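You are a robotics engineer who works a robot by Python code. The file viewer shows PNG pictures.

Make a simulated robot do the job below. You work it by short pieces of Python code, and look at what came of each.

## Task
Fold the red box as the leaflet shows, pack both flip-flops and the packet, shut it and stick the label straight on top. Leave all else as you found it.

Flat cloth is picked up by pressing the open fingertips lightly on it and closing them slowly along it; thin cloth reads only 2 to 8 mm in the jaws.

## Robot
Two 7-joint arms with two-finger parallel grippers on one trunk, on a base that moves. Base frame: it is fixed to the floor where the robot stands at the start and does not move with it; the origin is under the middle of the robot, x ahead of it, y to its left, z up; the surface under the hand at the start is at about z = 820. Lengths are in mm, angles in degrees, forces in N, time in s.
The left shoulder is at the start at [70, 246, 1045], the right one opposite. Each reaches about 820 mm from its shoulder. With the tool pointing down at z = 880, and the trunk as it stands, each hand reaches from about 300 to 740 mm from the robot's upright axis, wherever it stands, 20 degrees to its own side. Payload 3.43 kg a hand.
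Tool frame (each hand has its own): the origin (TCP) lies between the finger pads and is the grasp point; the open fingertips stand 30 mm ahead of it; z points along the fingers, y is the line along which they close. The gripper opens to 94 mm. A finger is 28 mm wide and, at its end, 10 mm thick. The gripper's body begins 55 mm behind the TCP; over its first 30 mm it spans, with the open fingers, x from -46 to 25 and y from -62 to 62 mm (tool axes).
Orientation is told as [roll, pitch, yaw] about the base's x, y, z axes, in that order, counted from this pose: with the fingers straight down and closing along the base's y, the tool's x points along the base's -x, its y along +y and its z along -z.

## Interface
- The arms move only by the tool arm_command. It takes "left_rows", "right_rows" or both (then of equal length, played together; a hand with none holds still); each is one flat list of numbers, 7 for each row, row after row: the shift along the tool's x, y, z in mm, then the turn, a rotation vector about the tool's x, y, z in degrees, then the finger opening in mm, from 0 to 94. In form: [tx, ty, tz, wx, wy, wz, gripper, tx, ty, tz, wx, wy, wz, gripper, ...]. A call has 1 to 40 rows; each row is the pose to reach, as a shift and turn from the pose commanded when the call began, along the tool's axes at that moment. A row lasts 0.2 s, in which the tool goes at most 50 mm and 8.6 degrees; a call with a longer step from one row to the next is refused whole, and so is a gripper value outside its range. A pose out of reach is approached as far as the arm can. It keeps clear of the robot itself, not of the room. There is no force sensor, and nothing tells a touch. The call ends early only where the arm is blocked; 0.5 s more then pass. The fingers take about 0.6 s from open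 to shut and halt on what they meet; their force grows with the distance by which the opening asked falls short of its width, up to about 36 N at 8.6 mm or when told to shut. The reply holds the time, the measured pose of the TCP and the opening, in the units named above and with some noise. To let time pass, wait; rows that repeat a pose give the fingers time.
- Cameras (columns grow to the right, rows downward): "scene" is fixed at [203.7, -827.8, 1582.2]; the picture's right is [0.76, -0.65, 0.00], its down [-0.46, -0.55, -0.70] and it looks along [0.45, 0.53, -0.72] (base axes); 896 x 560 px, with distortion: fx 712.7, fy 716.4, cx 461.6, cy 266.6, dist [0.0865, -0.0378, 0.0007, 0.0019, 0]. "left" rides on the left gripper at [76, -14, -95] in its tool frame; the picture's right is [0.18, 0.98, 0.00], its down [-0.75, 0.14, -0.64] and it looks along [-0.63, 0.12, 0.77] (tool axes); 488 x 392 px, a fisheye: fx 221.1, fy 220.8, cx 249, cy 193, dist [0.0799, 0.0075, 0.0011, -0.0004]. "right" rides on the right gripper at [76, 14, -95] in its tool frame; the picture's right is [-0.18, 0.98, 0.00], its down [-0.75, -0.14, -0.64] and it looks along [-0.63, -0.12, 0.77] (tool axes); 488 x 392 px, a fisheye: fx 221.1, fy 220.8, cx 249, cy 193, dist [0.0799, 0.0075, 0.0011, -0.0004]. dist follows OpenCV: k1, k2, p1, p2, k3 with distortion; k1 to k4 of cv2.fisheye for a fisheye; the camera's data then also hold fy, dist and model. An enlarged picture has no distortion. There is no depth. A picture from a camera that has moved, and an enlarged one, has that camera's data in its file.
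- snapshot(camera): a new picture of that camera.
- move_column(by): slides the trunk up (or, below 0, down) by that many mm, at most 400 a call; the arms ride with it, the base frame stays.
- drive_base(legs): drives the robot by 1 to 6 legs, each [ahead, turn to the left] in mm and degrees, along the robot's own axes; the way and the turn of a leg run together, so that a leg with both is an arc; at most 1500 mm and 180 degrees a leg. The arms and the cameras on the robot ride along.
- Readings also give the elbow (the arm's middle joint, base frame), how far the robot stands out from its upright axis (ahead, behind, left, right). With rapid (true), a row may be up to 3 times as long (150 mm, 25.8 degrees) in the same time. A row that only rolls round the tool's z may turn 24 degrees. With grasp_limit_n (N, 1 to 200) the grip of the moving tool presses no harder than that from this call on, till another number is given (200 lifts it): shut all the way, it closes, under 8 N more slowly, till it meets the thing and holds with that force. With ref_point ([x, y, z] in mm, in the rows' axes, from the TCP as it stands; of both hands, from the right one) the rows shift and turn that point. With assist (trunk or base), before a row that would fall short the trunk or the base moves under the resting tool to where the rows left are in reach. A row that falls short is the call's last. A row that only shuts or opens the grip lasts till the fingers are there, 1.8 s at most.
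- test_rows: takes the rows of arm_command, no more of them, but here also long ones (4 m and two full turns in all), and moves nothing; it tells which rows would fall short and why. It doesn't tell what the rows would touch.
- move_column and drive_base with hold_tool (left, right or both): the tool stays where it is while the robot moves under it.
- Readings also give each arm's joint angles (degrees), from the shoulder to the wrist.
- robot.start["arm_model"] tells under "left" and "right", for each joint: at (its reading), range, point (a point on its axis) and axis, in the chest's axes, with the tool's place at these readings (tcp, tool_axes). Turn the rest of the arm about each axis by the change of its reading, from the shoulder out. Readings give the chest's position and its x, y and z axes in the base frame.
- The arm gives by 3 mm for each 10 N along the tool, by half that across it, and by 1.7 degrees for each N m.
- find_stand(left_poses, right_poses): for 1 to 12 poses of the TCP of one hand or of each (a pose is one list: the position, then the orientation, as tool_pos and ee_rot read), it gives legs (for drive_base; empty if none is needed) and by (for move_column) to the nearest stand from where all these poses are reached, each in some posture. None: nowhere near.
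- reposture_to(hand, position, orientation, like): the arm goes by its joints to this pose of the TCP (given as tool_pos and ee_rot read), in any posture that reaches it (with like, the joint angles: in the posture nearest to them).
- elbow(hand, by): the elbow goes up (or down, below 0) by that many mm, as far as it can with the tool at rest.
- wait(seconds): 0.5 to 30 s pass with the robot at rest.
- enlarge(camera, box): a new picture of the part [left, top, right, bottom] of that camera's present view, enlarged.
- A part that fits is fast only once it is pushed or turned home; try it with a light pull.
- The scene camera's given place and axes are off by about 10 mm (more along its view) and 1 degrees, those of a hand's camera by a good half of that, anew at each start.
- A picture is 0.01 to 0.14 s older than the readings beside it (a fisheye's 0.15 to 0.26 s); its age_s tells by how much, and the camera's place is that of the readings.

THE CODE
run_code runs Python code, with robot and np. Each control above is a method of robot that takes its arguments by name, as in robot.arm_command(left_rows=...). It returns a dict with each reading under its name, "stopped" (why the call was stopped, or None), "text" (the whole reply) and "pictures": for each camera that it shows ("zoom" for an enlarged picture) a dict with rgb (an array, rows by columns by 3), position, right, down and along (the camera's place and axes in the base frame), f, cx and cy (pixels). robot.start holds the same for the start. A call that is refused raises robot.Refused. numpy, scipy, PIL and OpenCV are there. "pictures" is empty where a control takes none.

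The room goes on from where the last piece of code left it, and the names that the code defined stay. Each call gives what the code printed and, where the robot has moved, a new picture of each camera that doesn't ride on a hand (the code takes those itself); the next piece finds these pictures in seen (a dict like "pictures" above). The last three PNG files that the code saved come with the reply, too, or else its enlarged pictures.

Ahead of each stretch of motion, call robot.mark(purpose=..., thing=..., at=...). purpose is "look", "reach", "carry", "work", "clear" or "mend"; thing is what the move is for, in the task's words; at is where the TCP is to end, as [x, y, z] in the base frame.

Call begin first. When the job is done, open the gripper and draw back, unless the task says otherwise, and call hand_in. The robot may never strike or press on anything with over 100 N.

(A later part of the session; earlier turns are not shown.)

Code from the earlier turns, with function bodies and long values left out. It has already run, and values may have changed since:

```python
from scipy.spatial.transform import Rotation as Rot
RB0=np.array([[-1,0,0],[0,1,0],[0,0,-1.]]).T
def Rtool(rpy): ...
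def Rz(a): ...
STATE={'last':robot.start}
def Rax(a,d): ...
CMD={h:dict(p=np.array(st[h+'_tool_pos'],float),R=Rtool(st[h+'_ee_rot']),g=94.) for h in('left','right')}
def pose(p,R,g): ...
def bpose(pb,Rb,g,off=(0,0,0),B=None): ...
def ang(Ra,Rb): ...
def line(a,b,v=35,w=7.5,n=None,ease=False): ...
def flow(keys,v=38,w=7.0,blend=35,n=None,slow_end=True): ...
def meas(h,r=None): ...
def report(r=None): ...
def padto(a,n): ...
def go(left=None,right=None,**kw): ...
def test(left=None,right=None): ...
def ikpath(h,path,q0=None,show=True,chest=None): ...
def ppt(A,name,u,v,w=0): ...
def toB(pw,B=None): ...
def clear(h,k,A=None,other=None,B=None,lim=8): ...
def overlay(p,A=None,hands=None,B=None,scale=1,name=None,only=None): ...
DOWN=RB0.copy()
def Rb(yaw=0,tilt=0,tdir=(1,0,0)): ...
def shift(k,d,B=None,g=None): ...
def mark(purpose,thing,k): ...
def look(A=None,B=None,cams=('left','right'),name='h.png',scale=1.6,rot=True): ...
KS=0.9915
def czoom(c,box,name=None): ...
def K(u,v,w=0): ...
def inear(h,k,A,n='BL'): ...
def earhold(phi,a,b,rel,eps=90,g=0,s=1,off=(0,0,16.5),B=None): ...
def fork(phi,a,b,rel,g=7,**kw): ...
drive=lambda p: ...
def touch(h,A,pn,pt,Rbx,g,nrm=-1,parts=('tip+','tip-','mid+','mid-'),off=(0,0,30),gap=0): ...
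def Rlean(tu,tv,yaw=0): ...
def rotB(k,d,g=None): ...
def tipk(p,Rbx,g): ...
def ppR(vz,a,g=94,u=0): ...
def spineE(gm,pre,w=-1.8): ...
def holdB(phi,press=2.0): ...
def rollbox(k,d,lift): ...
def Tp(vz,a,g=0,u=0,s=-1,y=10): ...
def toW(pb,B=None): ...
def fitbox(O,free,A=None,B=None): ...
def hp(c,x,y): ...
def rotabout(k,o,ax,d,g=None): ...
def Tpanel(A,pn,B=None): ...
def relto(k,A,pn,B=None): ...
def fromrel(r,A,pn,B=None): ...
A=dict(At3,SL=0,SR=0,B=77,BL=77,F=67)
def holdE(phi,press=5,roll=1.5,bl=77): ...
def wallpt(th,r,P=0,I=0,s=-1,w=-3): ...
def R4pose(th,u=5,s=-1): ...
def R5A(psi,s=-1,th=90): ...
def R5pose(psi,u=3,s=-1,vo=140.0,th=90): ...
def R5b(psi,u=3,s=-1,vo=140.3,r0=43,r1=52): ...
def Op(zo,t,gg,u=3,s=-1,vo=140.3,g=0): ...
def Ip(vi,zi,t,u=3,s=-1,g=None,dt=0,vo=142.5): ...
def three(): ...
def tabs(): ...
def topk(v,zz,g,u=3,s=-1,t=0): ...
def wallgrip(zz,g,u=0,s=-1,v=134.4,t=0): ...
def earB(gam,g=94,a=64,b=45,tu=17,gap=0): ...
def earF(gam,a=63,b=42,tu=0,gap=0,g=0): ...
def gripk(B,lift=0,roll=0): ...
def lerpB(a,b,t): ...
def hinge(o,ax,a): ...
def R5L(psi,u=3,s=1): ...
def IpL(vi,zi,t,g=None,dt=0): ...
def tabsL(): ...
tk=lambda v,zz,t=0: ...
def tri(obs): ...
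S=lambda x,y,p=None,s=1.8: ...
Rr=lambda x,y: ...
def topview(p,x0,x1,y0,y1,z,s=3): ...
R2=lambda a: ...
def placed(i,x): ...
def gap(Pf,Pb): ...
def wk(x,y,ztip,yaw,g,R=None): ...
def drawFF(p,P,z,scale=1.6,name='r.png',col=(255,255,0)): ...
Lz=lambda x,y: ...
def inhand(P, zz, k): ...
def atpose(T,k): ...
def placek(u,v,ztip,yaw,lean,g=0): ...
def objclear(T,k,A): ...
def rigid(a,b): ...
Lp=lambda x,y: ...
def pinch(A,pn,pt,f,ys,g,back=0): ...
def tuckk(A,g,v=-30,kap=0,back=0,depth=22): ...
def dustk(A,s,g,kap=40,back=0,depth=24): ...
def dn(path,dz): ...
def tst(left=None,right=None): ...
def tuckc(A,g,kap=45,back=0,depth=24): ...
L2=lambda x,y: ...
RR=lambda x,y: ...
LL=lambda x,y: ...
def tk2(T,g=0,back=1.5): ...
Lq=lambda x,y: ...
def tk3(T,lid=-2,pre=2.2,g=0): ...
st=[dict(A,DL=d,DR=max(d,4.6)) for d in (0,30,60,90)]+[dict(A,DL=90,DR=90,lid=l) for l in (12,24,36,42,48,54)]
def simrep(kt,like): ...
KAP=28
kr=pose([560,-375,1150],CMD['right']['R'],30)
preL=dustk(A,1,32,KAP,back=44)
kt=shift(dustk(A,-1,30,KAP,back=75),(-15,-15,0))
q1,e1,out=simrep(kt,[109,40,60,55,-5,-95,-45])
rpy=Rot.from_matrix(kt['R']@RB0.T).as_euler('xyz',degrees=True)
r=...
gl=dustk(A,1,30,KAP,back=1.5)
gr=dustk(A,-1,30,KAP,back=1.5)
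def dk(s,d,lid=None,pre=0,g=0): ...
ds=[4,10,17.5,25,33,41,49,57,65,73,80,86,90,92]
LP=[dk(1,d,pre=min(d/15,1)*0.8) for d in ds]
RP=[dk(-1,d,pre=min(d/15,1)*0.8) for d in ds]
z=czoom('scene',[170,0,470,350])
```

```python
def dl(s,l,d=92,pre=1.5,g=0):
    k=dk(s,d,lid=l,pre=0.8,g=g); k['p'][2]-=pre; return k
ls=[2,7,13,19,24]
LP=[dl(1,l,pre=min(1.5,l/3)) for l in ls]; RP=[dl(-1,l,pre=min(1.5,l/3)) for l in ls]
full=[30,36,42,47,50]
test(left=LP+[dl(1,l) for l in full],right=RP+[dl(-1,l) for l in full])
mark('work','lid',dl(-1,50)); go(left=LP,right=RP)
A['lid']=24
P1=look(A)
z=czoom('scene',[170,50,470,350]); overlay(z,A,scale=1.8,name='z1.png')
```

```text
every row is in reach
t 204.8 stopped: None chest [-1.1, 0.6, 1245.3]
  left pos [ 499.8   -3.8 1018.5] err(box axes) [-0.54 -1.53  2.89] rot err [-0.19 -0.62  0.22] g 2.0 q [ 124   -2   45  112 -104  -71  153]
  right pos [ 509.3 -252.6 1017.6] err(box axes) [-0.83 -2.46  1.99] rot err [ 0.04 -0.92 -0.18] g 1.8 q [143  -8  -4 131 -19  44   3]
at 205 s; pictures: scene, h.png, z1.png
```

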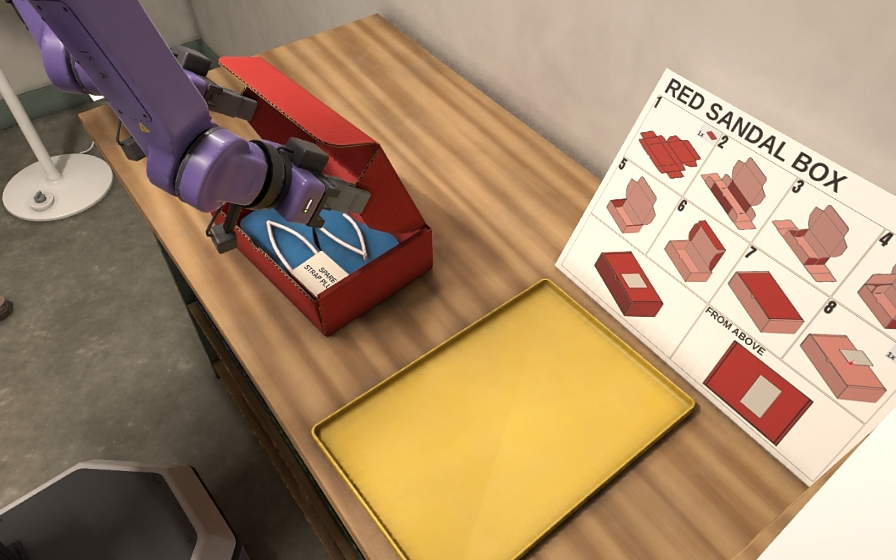

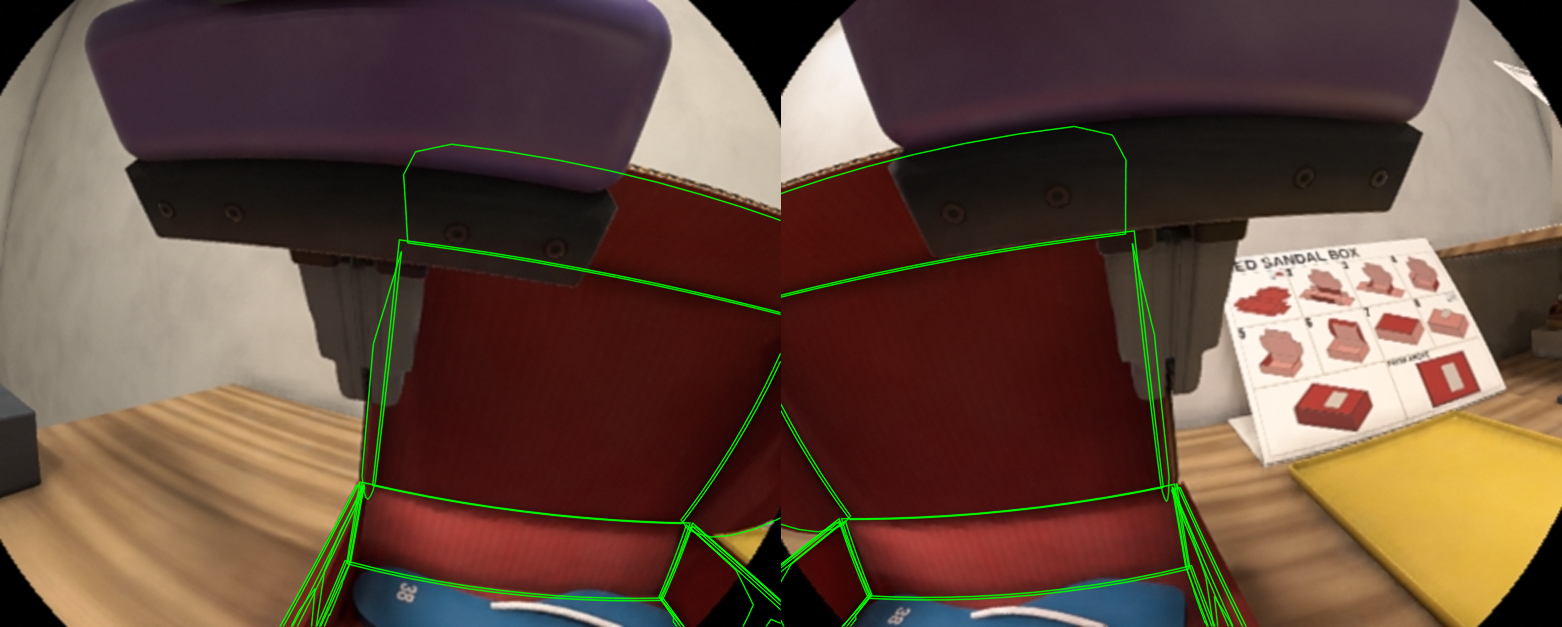

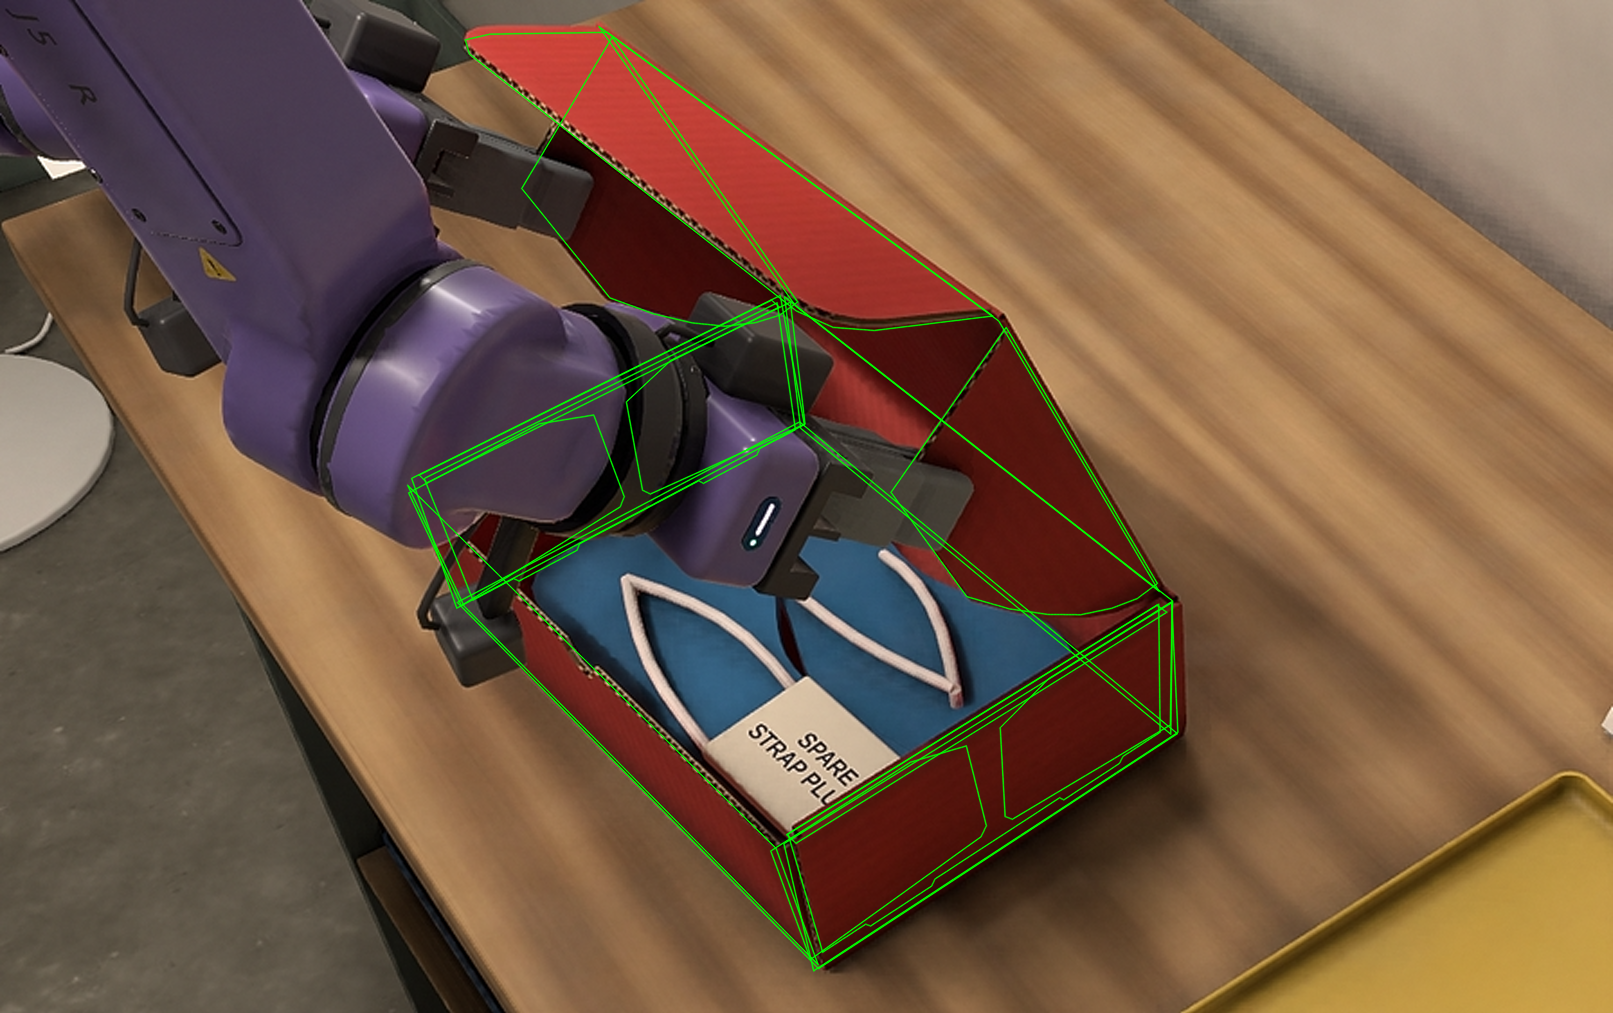

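```python
full=[29,35,41,46,50,54]
LP=[dl(1,l) for l in full]; RP=[dl(-1,l) for l in full]
for l,k in zip(full,RP): print(l,[c for c in clear('right',k,dict(A,lid=l),lim=25) if c[2]!='DR'])
t=tst(left=LP,right=RP); print(t)
if t.startswith('every'):
    mark('work','lid',RP[-1]); go(left=LP,right=RP)
    A['lid']=54
    P1=look(A)
    z=czoom('scene',[170,50,470,350]); overlay(z,A,scale=1.8,name='z1.png')
```

```text
29 [(19.6, 'pack', 'T'), (21.6, 'rail', 'T')]
35 [(19.8, 'pack', 'T'), (21.6, 'rail', 'T')]
41 [(19.9, 'pack', 'T'), (21.7, 'rail', 'T')]
46 [(20.1, 'pack', 'T'), (21.8, 'rail', 'T')]
50 [(20.2, 'pack', 'T'), (21.8, 'rail', 'T')]
54 [(20.3, 'pack', 'T'), (21.7, 'tip-', 'PR'), (21.7, 'tip-', 'SR'), (21.8, 'rail', 'T'), (22.0, 'tip-', 'IR'), (23.3, 'tip+', 'IR'), (23.4, 'tip+', 'PR'), (24.0, 'tip-', 'FR'), (24.3, 'mid-', 'SR'), (24.4, 'mid-', 'PR'), (25.0, 'mid-', 'IR')]
every row is in reach
t 206.5 stopped: None chest [0.2, -0.7, 1246.4]
  left pos [456.8  -5.8 942. ] err(box axes) [ 0.9  -1.83  2.12] rot err [-0.56 -0.84  0.3 ] g 2.0 q [  73    8   56  106 -140 -132  173]
  right pos [ 464.9 -253.2  940.4] err(box axes) [-0.74 -1.32  0.52] rot err [ 0.28 -0.88 -0.48] g 1.9 q [106 -11  -6 126 -34 120 -28]
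at 206 s; pictures: scene, h.png, z1.png
```

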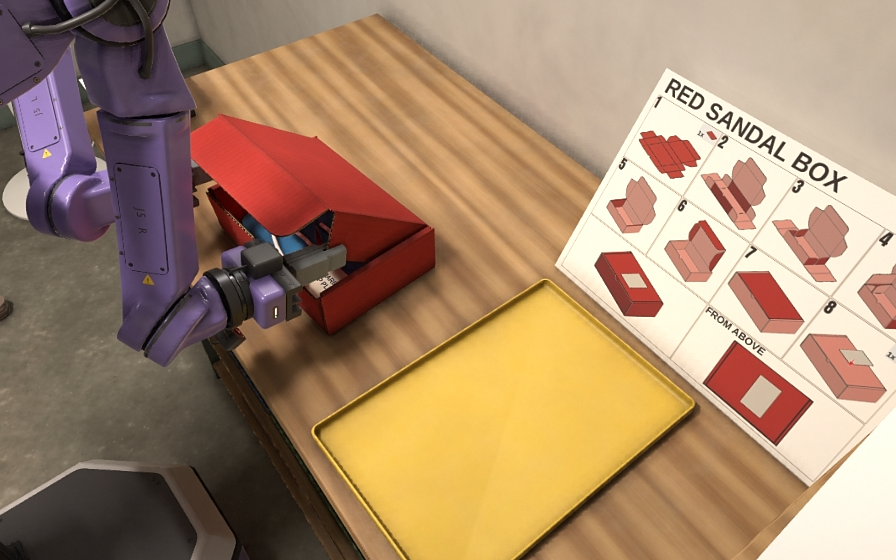

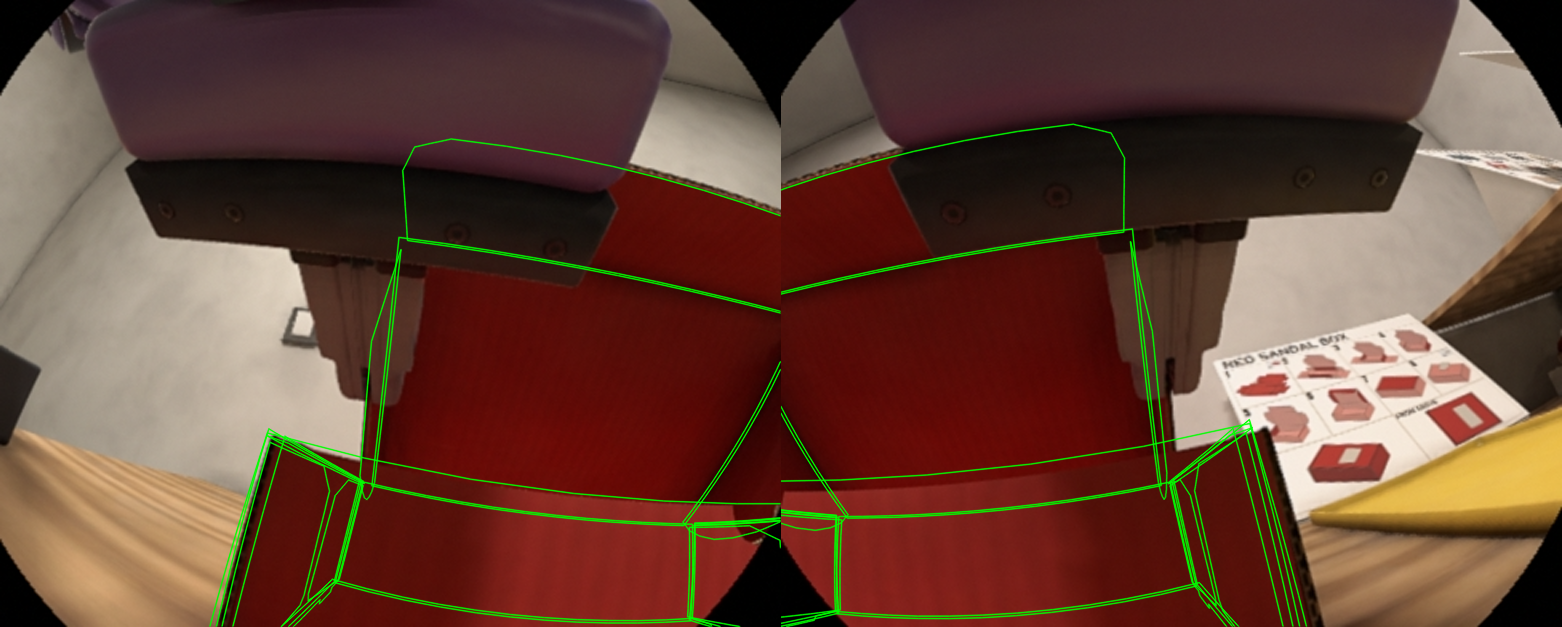

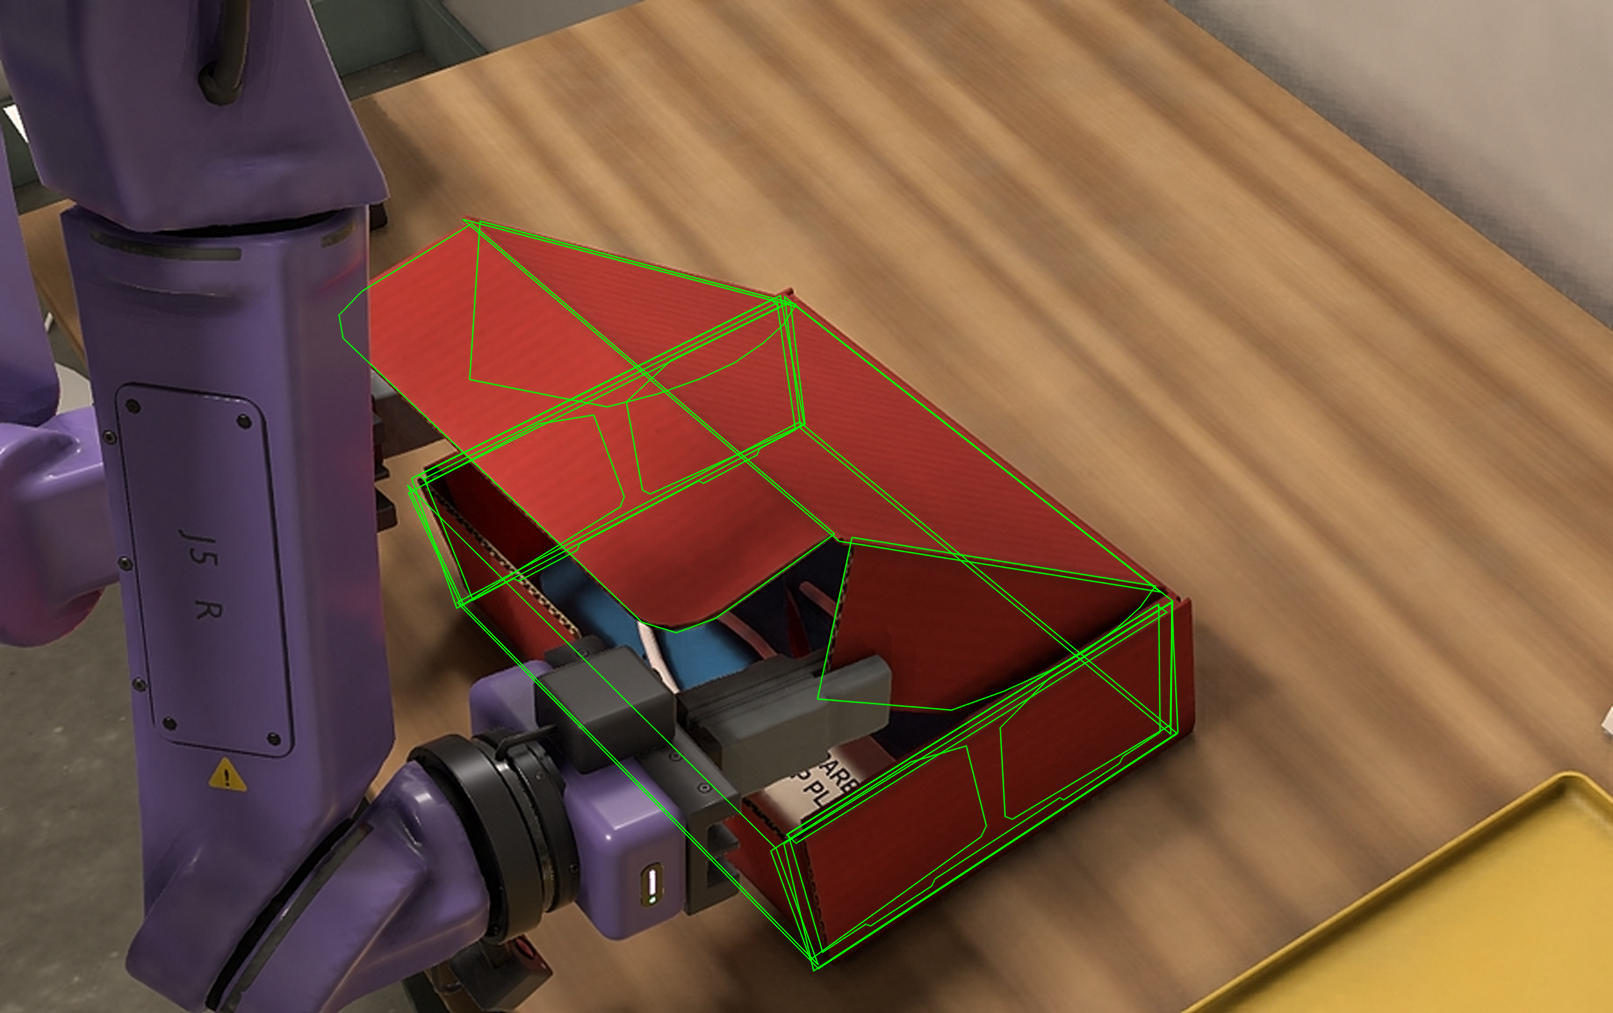

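```python
O=[(z,1.8,(838,963),'SR',K(-93.5,-138.7,-3)),(z,1.8,(1195,733),'SR',K(93.5,-138.7,-3)),(z,1.8,(1177,596),'B',K(167.5,-136,-1.5)),(z,1.8,(792,290),'B',K(167.5,136,-1.5)),(z,1.8,(425,468),'SL',K(-93.5,215,-1.5)),(z,1.8,(467,218),'lid',K(347.5,127.5,-1.5)),(z,1.8,(843,540),'lid',K(347.5,-127.5,-1.5))]
a,b=fitbox(O,['x','y','yaw','lid','B'],A=A); BOX=b; A.update(lid=a['lid'],B=a['B'])
def vk(u,v,zt,yaw=0,g=0,tu=0,tv=0): 
    R=Rz(BOX['yaw'])@Rax([0,1,0],-tu)@Rax([1,0,0],tv)@Rz(yaw)@DOWN
    return pose(toW([u,v,zt])-R[:,2]*30,R,g)
def outk(h,s):
    k=CMD[h]; m=meas(h); k0=pose(k['p']+[0,0,1.5],k['R'],22); k1=pose(k0['p']-k['R'][:,2]*30+[0,s*3,0],k['R'],22)
    return k0,k1
l0,l1=outk('left',1); r0,r1=outk('right',-1)
stop=vk(116,-50,42,90)
kR=[r0,r1,vk(-70,-190,140,0,10,tu=60),vk(10,-215,175,30,0,tu=25),vk(110,-130,165,80,0,tu=3),vk(124,-50,110,90),stop]
def tuckpush(be,ta,v=-20,t=44,gap=0):
    a=dict(A,lid=be+90-A['B'],T=ta); p=ppt(a,'T',347.5*KS+t,v,-3-gap)
    return bpose(p,Rb(0,0),0,off=(-14,0,30))
pt=tuckpush(47,48,gap=14)
kL=[l0,l1,vk(-75,180,145,0,10,tu=60),vk(-90,130,240,0,0,tu=25),vk(-100,10,235,0,0,tu=3),pt]
RP=[r0]+flow(kR,v=38,w=7,blend=20); LP=[l0]+flow(kL,v=38,w=7,blend=20)
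print(len(LP),len(RP)); n=max(len(LP),len(RP)); LP=padto(LP,n); RP=padto(RP,n)
for kl,kr in zip(LP,RP): print(toB(kl['p']).round(),clear('left',kl,A,other=kr,lim=12)[:2],'|',toB(kr['p']).round(),clear('right',kr,A,lim=12)[:2])
print(tst(left=LP,right=RP))
```

```text
{'x': 536.0, 'y': -125.2, 'yaw': 2.2, 'lid': 50.7, 'B': 90.6} res [1.86 2.31 1.02 1.37 0.41 0.14 0.02]
16 26
[-76. 124. 118.] [(9.3, 'tip-', 'DL'), (9.9, 'tip+', 'DL')] | [ -75. -124.  118.] [(9.5, 'tip-', 'DR'), (9.7, 'tip+', 'DR')]
[-95. 126. 123.] [(6.9, 'tip-', 'DL')] | [ -94. -126.  122.] [(7.3, 'tip+', 'DR'), (11.8, 'tip-', 'DR')]
[-104.  139.  132.] [(8.5, 'tip-', 'DL')] | [-103. -139.  131.] [(7.0, 'tip+', 'DR')]
[-103.  154.  143.] [] | [-101. -156.  138.] []
[-102.  171.  154.] [] | [ -98. -174.  147.] []
[-101.  175.  170.] [] | [ -93. -189.  156.] []
[-101.  165.  191.] [] | [ -81. -194.  163.] []
[-102.  155.  213.] [] | [ -68. -198.  169.] []
[-102.  145.  235.] [] | [ -54. -201.  176.] []
[-103.  135.  256.] [] | [ -40. -205.  183.] []
[-103.  112.  267.] [] | [ -25. -209.  191.] []
[-102.   77.  266.] [] | [ -10. -213.  198.] []
[-102.   45.  266.] [] | [   5. -209.  202.] []
[-101.   16.  263.] [] | [  21. -197.  201.] []
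[-100.   -5.  250.] [] | [  36. -186.  200.] []
[-99. -20. 237.] [] | [  51. -174.  199.] []
[-99. -20. 237.] [] | [  65. -163.  198.] []
[-99. -20. 237.] [] | [  80. -152.  197.] []
[-99. -20. 237.] [] | [  94. -141.  196.] []
[-99. -20. 237.] [] | [ 107. -129.  193.] []
[-99. -20. 237.] [] | [ 114. -102.  176.] []
[-99. -20. 237.] [] | [119. -77. 158.] []
[-99. -20. 237.] [] | [123. -55. 140.] []
[-99. -20. 237.] [] | [121. -50. 115.] []
[-99. -20. 237.] [] | [118. -50.  92.] []
[-99. -20. 237.] [] | [116. -50.  72.] [(8.7, 'mid+', 'B'), (8.8, 'mid+', 'lid')]
right hand would fall short: row 20, 21, 22, 23, 24, 25, 26 (row 20: the arm would meet the other arm; short by 7.0 mm and 2.0 degrees; another posture of the arm reaches the last pose; with assist the robot looks for a place from which the rows are in reach)
at 206 s; pictures: scene
```

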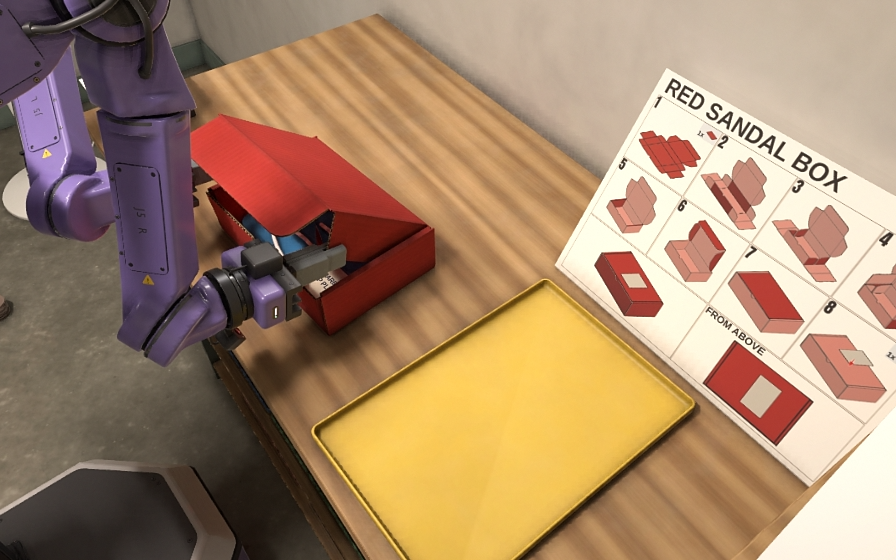

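```python
import inspect
print(A,BOX)
print(CMD)
z=czoom('scene',[170,50,470,350]); overlay(z,A,scale=1.8,name='z1.png')
```

```text
{'F': np.float64(85.50218485338986), 'B': np.float64(90.63463897886221), 'FL': 89, 'FR': 90, 'BL': 89, 'BR': 90, 'SL': 90, 'SR': 90, 'PL': 93, 'PR': 95, 'IL': 87, 'IR': 85, 'lid': np.float64(50.70540212788991), 'DL': 92, 'DR': 92, 'T': 48} {'c': array([ 536.01, -125.24]), 'yaw': np.float64(2.1727058419728533)}
{'left': {'p': array([455.83,  -4.  , 939.88]), 'R': array([[-0.2 , -0.06,  0.98],
       [-0.04,  1.  ,  0.05],
       [-0.98, -0.03, -0.2 ]]), 'g': 0.0}, 'right': {'p': array([ 465.58, -251.86,  939.88]), 'R': array([[-0.2 , -0.02,  0.98],
       [ 0.02,  1.  ,  0.02],
       [-0.98,  0.03, -0.2 ]]), 'g': 0.0}}
at 206 s; pictures: z1.png
```

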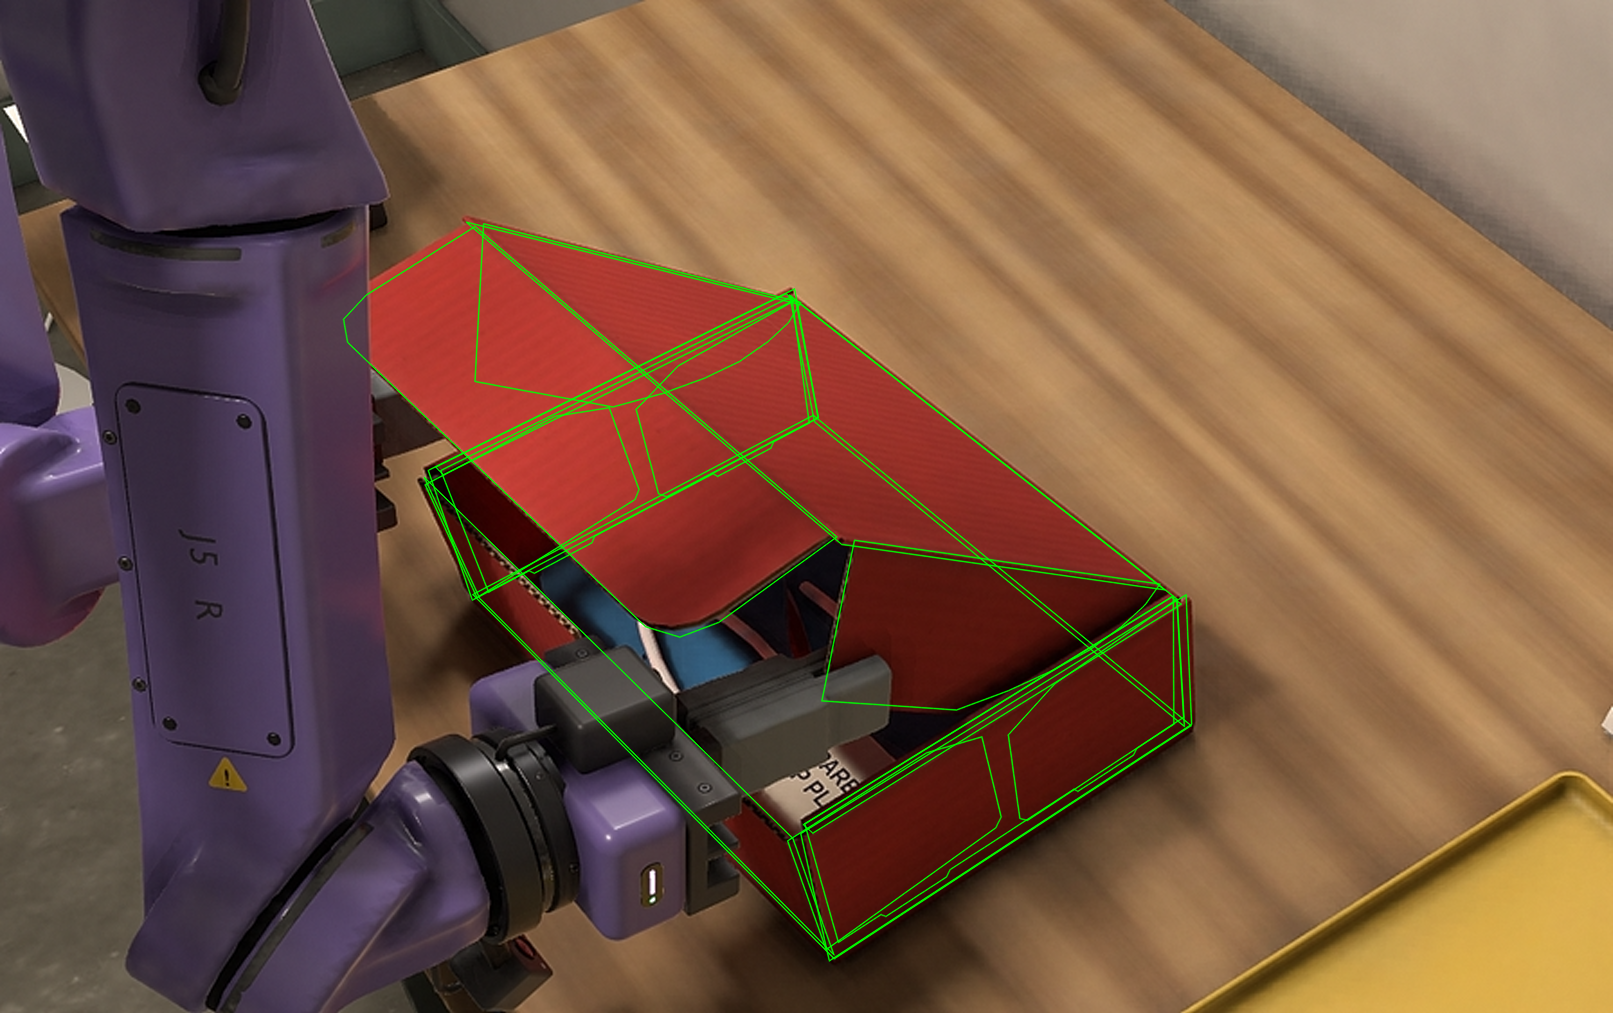

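```python
def show(ks):
    for k in ks: print(np.round(k['p'],0), np.round(Rot.from_matrix(k['R']@RB0.T).as_euler('xyz',degrees=True),0), k['g'])
show(kL); print(); show(kR); print(len(LP),len(RP))
print(STATE['last']['text'])
```

```text
[456.  -4. 941.] [ -8. -78.  11.] 22.0
[426.  -3. 947.] [ -8. -78.  11.] 22.0
[428.  51. 983.] [  0. -60.   2.] 10.0
[ 428.    1. 1090.] [ -0. -25.   2.] 0.0
[ 434. -119. 1088.] [ 0. -3.  2.] 0.0
[ 438. -149. 1060.] [0. 0. 2.] 0.0

[ 466. -252.  941.] [  8. -78.  -7.] 22.0
[ 436. -256.  947.] [  8. -78.  -7.] 22.0
[ 447. -319.  978.] [  0. -60.   2.] 10.0
[ 541. -340. 1025.] [-13. -21.  35.] 0.0
[ 649. -251. 1018.] [-3. -1. 82.] 0.0
[ 662. -171.  963.] [ 0.  0. 92.] 0.0
[ 654. -171.  895.] [ 0.  0. 92.] 0.0
26 26
time_s: 206.5
left_tool_pos: [456.8, -5.8, 942.0]
left_ee_rot: [-11.4, -79.2, 15.0]
left_gripper_width: 2.0
left_joint angles: [73.3, 8.5, 56.4, 105.6, -139.8, -131.9, 173.2]
left_elbow: [342.4, 266.2, 1145.3]
right_tool_pos: [464.9, -253.2, 940.4]
right_ee_rot: [10.0, -79.3, -9.3]
right_gripper_width: 1.9
right_joint angles: [106.4, -11.4, -6.0, 125.5, -34.4, 120.3, -28.0]
right_elbow: [350.2, -192.0, 1300.2]
left joints allow a turn about the tool's z of: [180.0, -20.0]
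right joints allow a turn about the tool's z of: [250.0, -30.0]
trunk travel left (down, up): [-825.0, 15.0]
robot x, y, heading: [3.1, -1.1, 0.1]
stands out: [497.0, 272.0, 332.0, 315.0]
chest position: [0.2, -0.7, 1246.4]
chest axes: [[1.0, -0.0001, 0.0001], [0.0001, 1.0, 0.0005], [-0.0001, -0.0005, 1.0]]
at 206 s; pictures: none, as the robot has not moved
```

```python
def tpush(be,ta,Rbx,v=0,t=44,gap=0):
    a=dict(A,lid=be+90-A['B'],T=ta)
    return touch('left',a,'T',(347.5*KS+t,v),Rbx,0,parts=('tip+','tip-'),gap=gap),a
def Rl(tu,tv,yaw=0): return Rax([0,1,0],-tu)@Rax([1,0,0],tv)@Rz(yaw)@DOWN
print(Rl(10,-20)[:,2], Rl(0,30,90)[:,2],Rl(0,30,90)[:,0])
for tvL,tvR,vv in[(-20,30,0),(-25,35,0),(-15,35,0),(0,40,0)]:
    RL=Rl(10,tvL)
    kT,a=tpush(50.5,48,RL,v=vv,gap=12)
    kL=[*outk('left',1),vk(-104,178,150,0,10,60,0),vk(-100,130,232,0,0,25,tvL*0.6),pose(kT['p']+[-2,25,28],kT['R'],0),kT]
    kL[2]=pose(np.array([428.,51,983]),kL[2]['R'],10)
    kb=vk(116,vv-5,40,90,0,0,tvR)
    kR=[*outk('right',-1),pose(np.array([447.,-319,978]),vk(0,0,0,0,10,60,0)['R'],10),vk(10,-215,175,35,0,22,15),vk(112,-120,150,82,0,0,tvR*0.8),vk(126,vv-30,95,90,0,0,tvR),kb]
    LP=[kL[0]]*2+flow(kL,v=40,w=7.5); RP=[kR[0]]*2+flow(kR,v=40,w=7.5)
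    n=max(len(LP),len(RP)); LP=[kL[0]]*2+flow(kL,n=n-2); RP=[kR[0]]*2+flow(kR,n=n-2)
    ex=[tpush(b,t,RL,v=vv)[0] for b,t in[(51,62),(53,78),(57,92),(62,100),(67,102),(71,100),(74,96)]]
    print(tvL,tvR,vv,n,tst(LP+ex,RP)[:600])
```

```text
[ 0.16 -0.34 -0.93] [ 0.    0.5  -0.87] [-0.   -0.87 -0.5 ]
-20 30 0 25 every row is in reach
-25 35 0 25 every row is in reach
-15 35 0 25 every row is in reach
0 40 0 25 every row is in reach
at 206 s; pictures: scene
```

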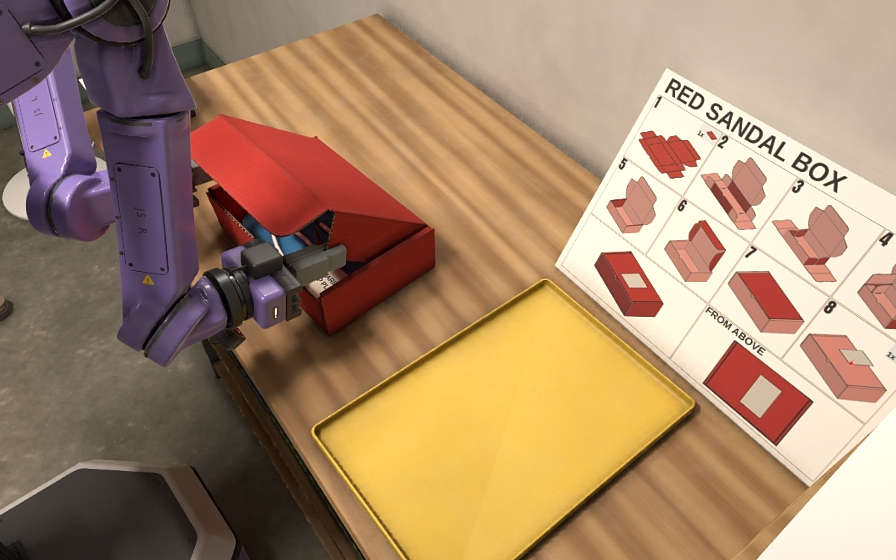

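```python
tvL,tvR,vv=-12,38,0
RL=Rl(10,tvL)
kT,a=tpush(50.5,48,RL,v=vv,gap=16)
kL=[*outk('left',1),pose(np.array([424.,54,985]),vk(0,0,0,0,10,60,0)['R'],10),vk(-100,150,240,0,0,25,tvL*0.6),pose(kT['p']+[-2,30,24],kT['R'],0),kT]
kb=vk(118,vv-5,40,90,0,0,tvR)
kR=[*outk('right',-1),pose(np.array([447.,-319,978]),vk(0,0,0,0,10,60,0)['R'],10),vk(10,-215,165,35,0,22,15),vk(118,-130,135,82,0,0,tvR*0.8),vk(128,vv-35,85,90,0,0,tvR),kb]
n=max(len(flow(kL,v=40,w=7.5)),len(flow(kR,v=40,w=7.5)))
LP=[kL[0]]*2+flow(kL,n=n); RP=[kR[0]]*2+flow(kR,n=n)
print(tst(LP,RP))
for lid in(45,50.7):
    a=dict(A,lid=lid); print('lid',lid)
    for i,(l,r) in enumerate(zip(LP,RP)):
        c1=clear('left',l,a,other=r,lim=12); c2=clear('right',r,a,lim=12)
        if c1 or c2: print(i,c1[:2],c2[:2])
ikpath('right',RP,show=2); ikpath('left',LP,show=1);
```

```text
every row is in reach
lid 45
0 [(8.8, 'tip-', 'DL'), (10.3, 'mid-', 'DL')] [(9.2, 'tip+', 'DR'), (9.9, 'tip-', 'DR')]
1 [(8.8, 'tip-', 'DL'), (10.3, 'mid-', 'DL')] [(9.2, 'tip+', 'DR'), (9.9, 'tip-', 'DR')]
2 [(7.6, 'tip-', 'DL'), (11.6, 'tip+', 'DL')] [(6.3, 'tip+', 'DR')]
3 [(5.6, 'tip-', 'DL')] [(7.3, 'tip+', 'DR')]
4 [(9.6, 'tip-', 'DL')] []
23 [(8.2, 'tip+', 'T'), (10.3, 'tip-', 'T')] [(8.9, 'rail', 'lid')]
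24 [(0.7, 'tip+', 'T'), (2.8, 'tip-', 'T')] [(-3.0, 'rail', 'lid'), (4.4, 'body', 'lid')]
lid 50.7
0 [(9.3, 'tip-', 'DL'), (9.9, 'tip+', 'DL')] [(9.5, 'tip-', 'DR'), (9.7, 'tip+', 'DR')]
1 [(9.3, 'tip-', 'DL'), (9.9, 'tip+', 'DL')] [(9.5, 'tip-', 'DR'), (9.7, 'tip+', 'DR')]
2 [(8.1, 'tip-', 'DL'), (11.1, 'tip+', 'DL')] [(6.7, 'tip+', 'DR')]
3 [(4.8, 'tip-', 'DL')] [(6.7, 'tip+', 'DR')]
4 [(8.9, 'tip-', 'DL')] []
24 [] [(-1.4, 'rail', 'lid'), (5.1, 'cam', 'SR')]
0 [107 -11  -6 126 -35 119 -28] 0.1 0.0
1 [107 -11  -6 126 -35 119 -28] 0.1 0.0
2 [107 -13  -7 129 -36 124 -28] 0.0 0.0
3 [111 -11  -9 133 -38 118 -25] 0.0 0.0
4 [116  -7 -11 136 -39 107 -21] 0.0 0.0
5 [123  -5 -15 137 -41  94 -15] 0.1 0.0
6 [128  -4 -19 136 -44  82  -8] 0.1 0.0
7 [131  -4 -21 134 -50  72  -3] 0.0 0.0
8 [133  -4 -23 130 -58  63   4] 0.1 0.0
9 [135  -4 -24 125 -68  55  13] 0.0 0.0
10 [136  -3 -25 120 -81  49  24] 0.0 0.0
11 [136  -3 -26 113 -96  47  36] 0.0 0.0
12 [ 133   -4  -28  106 -111   51   46] 0.0 0.0
13 [ 130   -4  -28   98 -121   56   49] 0.0 0.0
14 [ 126   -3  -27   90 -127   61   48] 0.0 0.0
15 [ 122   -2  -26   82 -133   66   46] 0.0 0.0
16 [ 117   -1  -25   72 -139   72   45] 0.0 0.0
17 [ 112    1  -24   61 -145   79   43] 0.0 0.0
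18 [ 105    2  -23   48 -151   87   41] 0.0 0.0
19 [  97    3  -21   36 -153   92   40] 0.0 0.0
20 [  94    2  -19   32 -151   91   40] 0.0 0.0
21 [  90    1  -18   28 -150   90   40] 0.0 0.0
22 [  86    0  -17   23 -149   89   40] 0.0 0.0
23 [  83   -1  -16   21 -148   87   41] 0.1 0.0
24 [  80   -1  -16   18 -148   86   43] 0.1 0.0
24 [ 88   6  90  94 -74 -93 118] 0.0 0.0
at 206 s; pictures: scene
```

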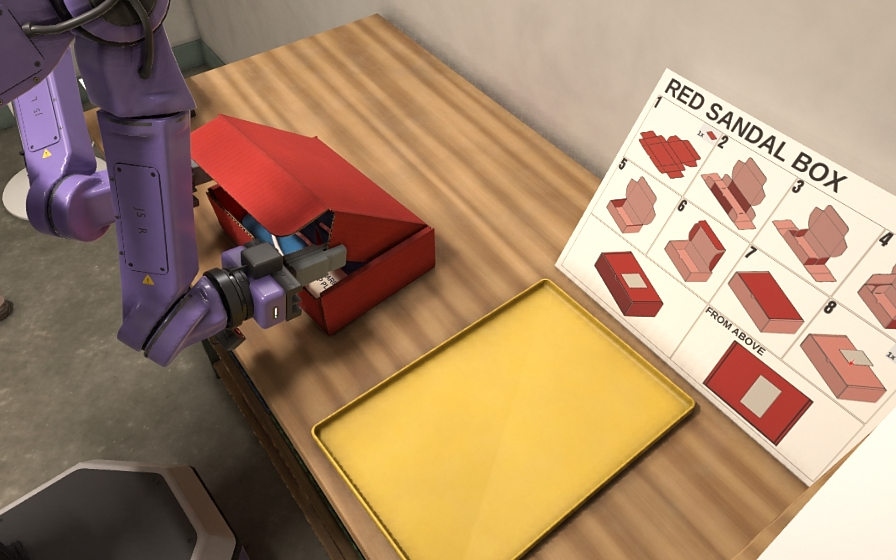

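```python
tvL,tvR,vv=-20,27,0
RL=Rl(10,tvL)
kT,a=tpush(50.5,48,RL,v=vv,gap=22)
kL=[*outk('left',1),pose(np.array([424.,54,985]),vk(0,0,0,0,10,60,0)['R'],10),vk(-100,150,245,0,0,25,tvL*0.6),pose(kT['p']+[-2,30,20],kT['R'],0),kT]
kb=vk(119,vv-8,52,90,0,0,tvR)
kR=[*outk('right',-1),pose(np.array([447.,-319,978]),vk(0,0,0,0,10,60,0)['R'],10),vk(10,-215,165,35,0,22,15),vk(118,-130,135,82,0,0,tvR*0.8),vk(125,vv-32,92,90,0,0,tvR),kb]
n=max(len(flow(kL,v=40,w=7.5)),len(flow(kR,v=40,w=7.5)))
LP=[kL[0]]*2+flow(kL,n=n); RP=[kR[0]]*2+flow(kR,n=n)
ex=[tpush(b,t,RL,v=vv)[0] for b,t in[(51,55),(51,62),(53,78),(57,92),(62,100),(67,102),(71,100),(74,96)]]
print(tst(LP+ex,RP))
for lid in(45,50.7):
    a=dict(A,lid=lid); print('lid',lid)
    for i,(l,r) in enumerate(zip(LP,RP)):
        c1=clear('left',l,a,other=r,lim=14); c2=clear('right',r,a,lim=14)
        if (c1 or c2) and i>4: print(i,c1[:2],c2[:3])
ikpath('right',RP,show=1); ikpath('left',LP+ex,show=1);
for (b,t),k in zip([(51,55),(51,62),(53,78),(57,92),(62,100),(67,102),(71,100),(74,96)],ex):
    a=dict(A,lid=b+90-A['B'],T=t); print(b,t,np.round(toB(k['p']+30*k['R'][:,2]),1),clear('left',k,a,other=kb,lim=8)[:5])
```

```text
every row is in reach
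lid 45
22 [(13.6, 'tip+', 'T')] []
23 [(6.5, 'tip+', 'T'), (10.0, 'tip-', 'T')] [(11.8, 'mid+', 'B'), (11.8, 'mid+', 'lid'), (12.5, 'rail', 'lid')]
lid 50.7
23 [] [(11.8, 'mid+', 'B'), (11.8, 'mid+', 'lid')]
23 [  90   -8  -21   33 -148   78   47] 0.0 0.0
31 [ 76  11  81  96 -96 -71 111] 0.1 0.0
51 55 [-92.3  -0.  179.3] [(0.1, 'tip+', 'T'), (3.8, 'tip-', 'T')]
51 62 [-91.8  -0.  175.5] [(0.1, 'tip+', 'T'), (3.8, 'tip-', 'T')]
53 78 [-92.1   0.  159.7] [(0.1, 'tip+', 'T'), (2.2, 'tip-', 'T')]
57 92 [-93.5   0.  139.8] [(0.1, 'tip+', 'T'), (2.2, 'tip-', 'T')]
62 100 [-95.2   0.  120. ] [(0.1, 'tip+', 'T'), (1.9, 'tip-', 'T')]
67 102 [-97.    0.  102.8] [(0.1, 'tip+', 'T'), (1.3, 'tip-', 'T'), (5.4, 'mid+', 'T'), (7.3, 'mid-', 'T')]
71 100 [-100.     0.    90.3] [(0.1, 'tip+', 'T'), (0.9, 'tip-', 'T'), (4.7, 'mid+', 'T'), (6.3, 'mid-', 'T')]
74 96 [-103.5   -0.    81.8] [(0.1, 'tip+', 'T'), (1.1, 'tip-', 'T'), (5.0, 'mid+', 'T'), (5.4, 'tip+', 'F'), (6.8, 'mid-', 'T')]
at 206 s; pictures: scene
```

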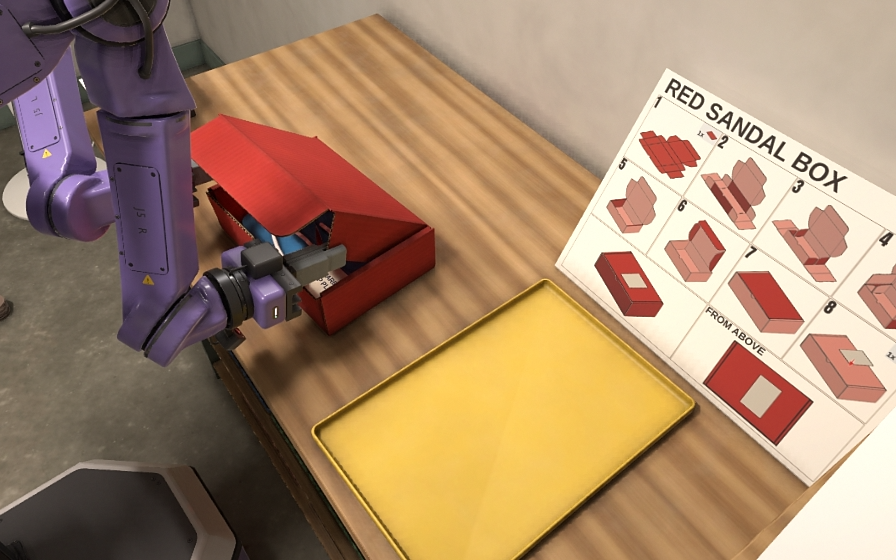

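```python
mark('clear','red box dust flaps',kL[0])
r=go(left=LP[:2],right=RP[:2])
z=czoom('scene',[170,50,470,350]); overlay(z,A,scale=1.8,name='z1.png')
P1=look(A)
```

```text
t 207.3 stopped: None chest [0.6, 0.5, 1245.7]
  left pos [454.5  -5.4 942. ] err(box axes) [-1.38 -1.34  0.62] rot err [ 0.09 -0.   -0.08] g 21.8 q [  74    9   56  106 -140 -131  172]
  right pos [ 463.8 -250.1  941.6] err(box axes) [-1.72  1.82  0.22] rot err [-0.14  0.11 -0.02] g 21.9 q [107 -10  -5 126 -36 119 -29]
at 207 s; pictures: scene, z1.png, h.png
```

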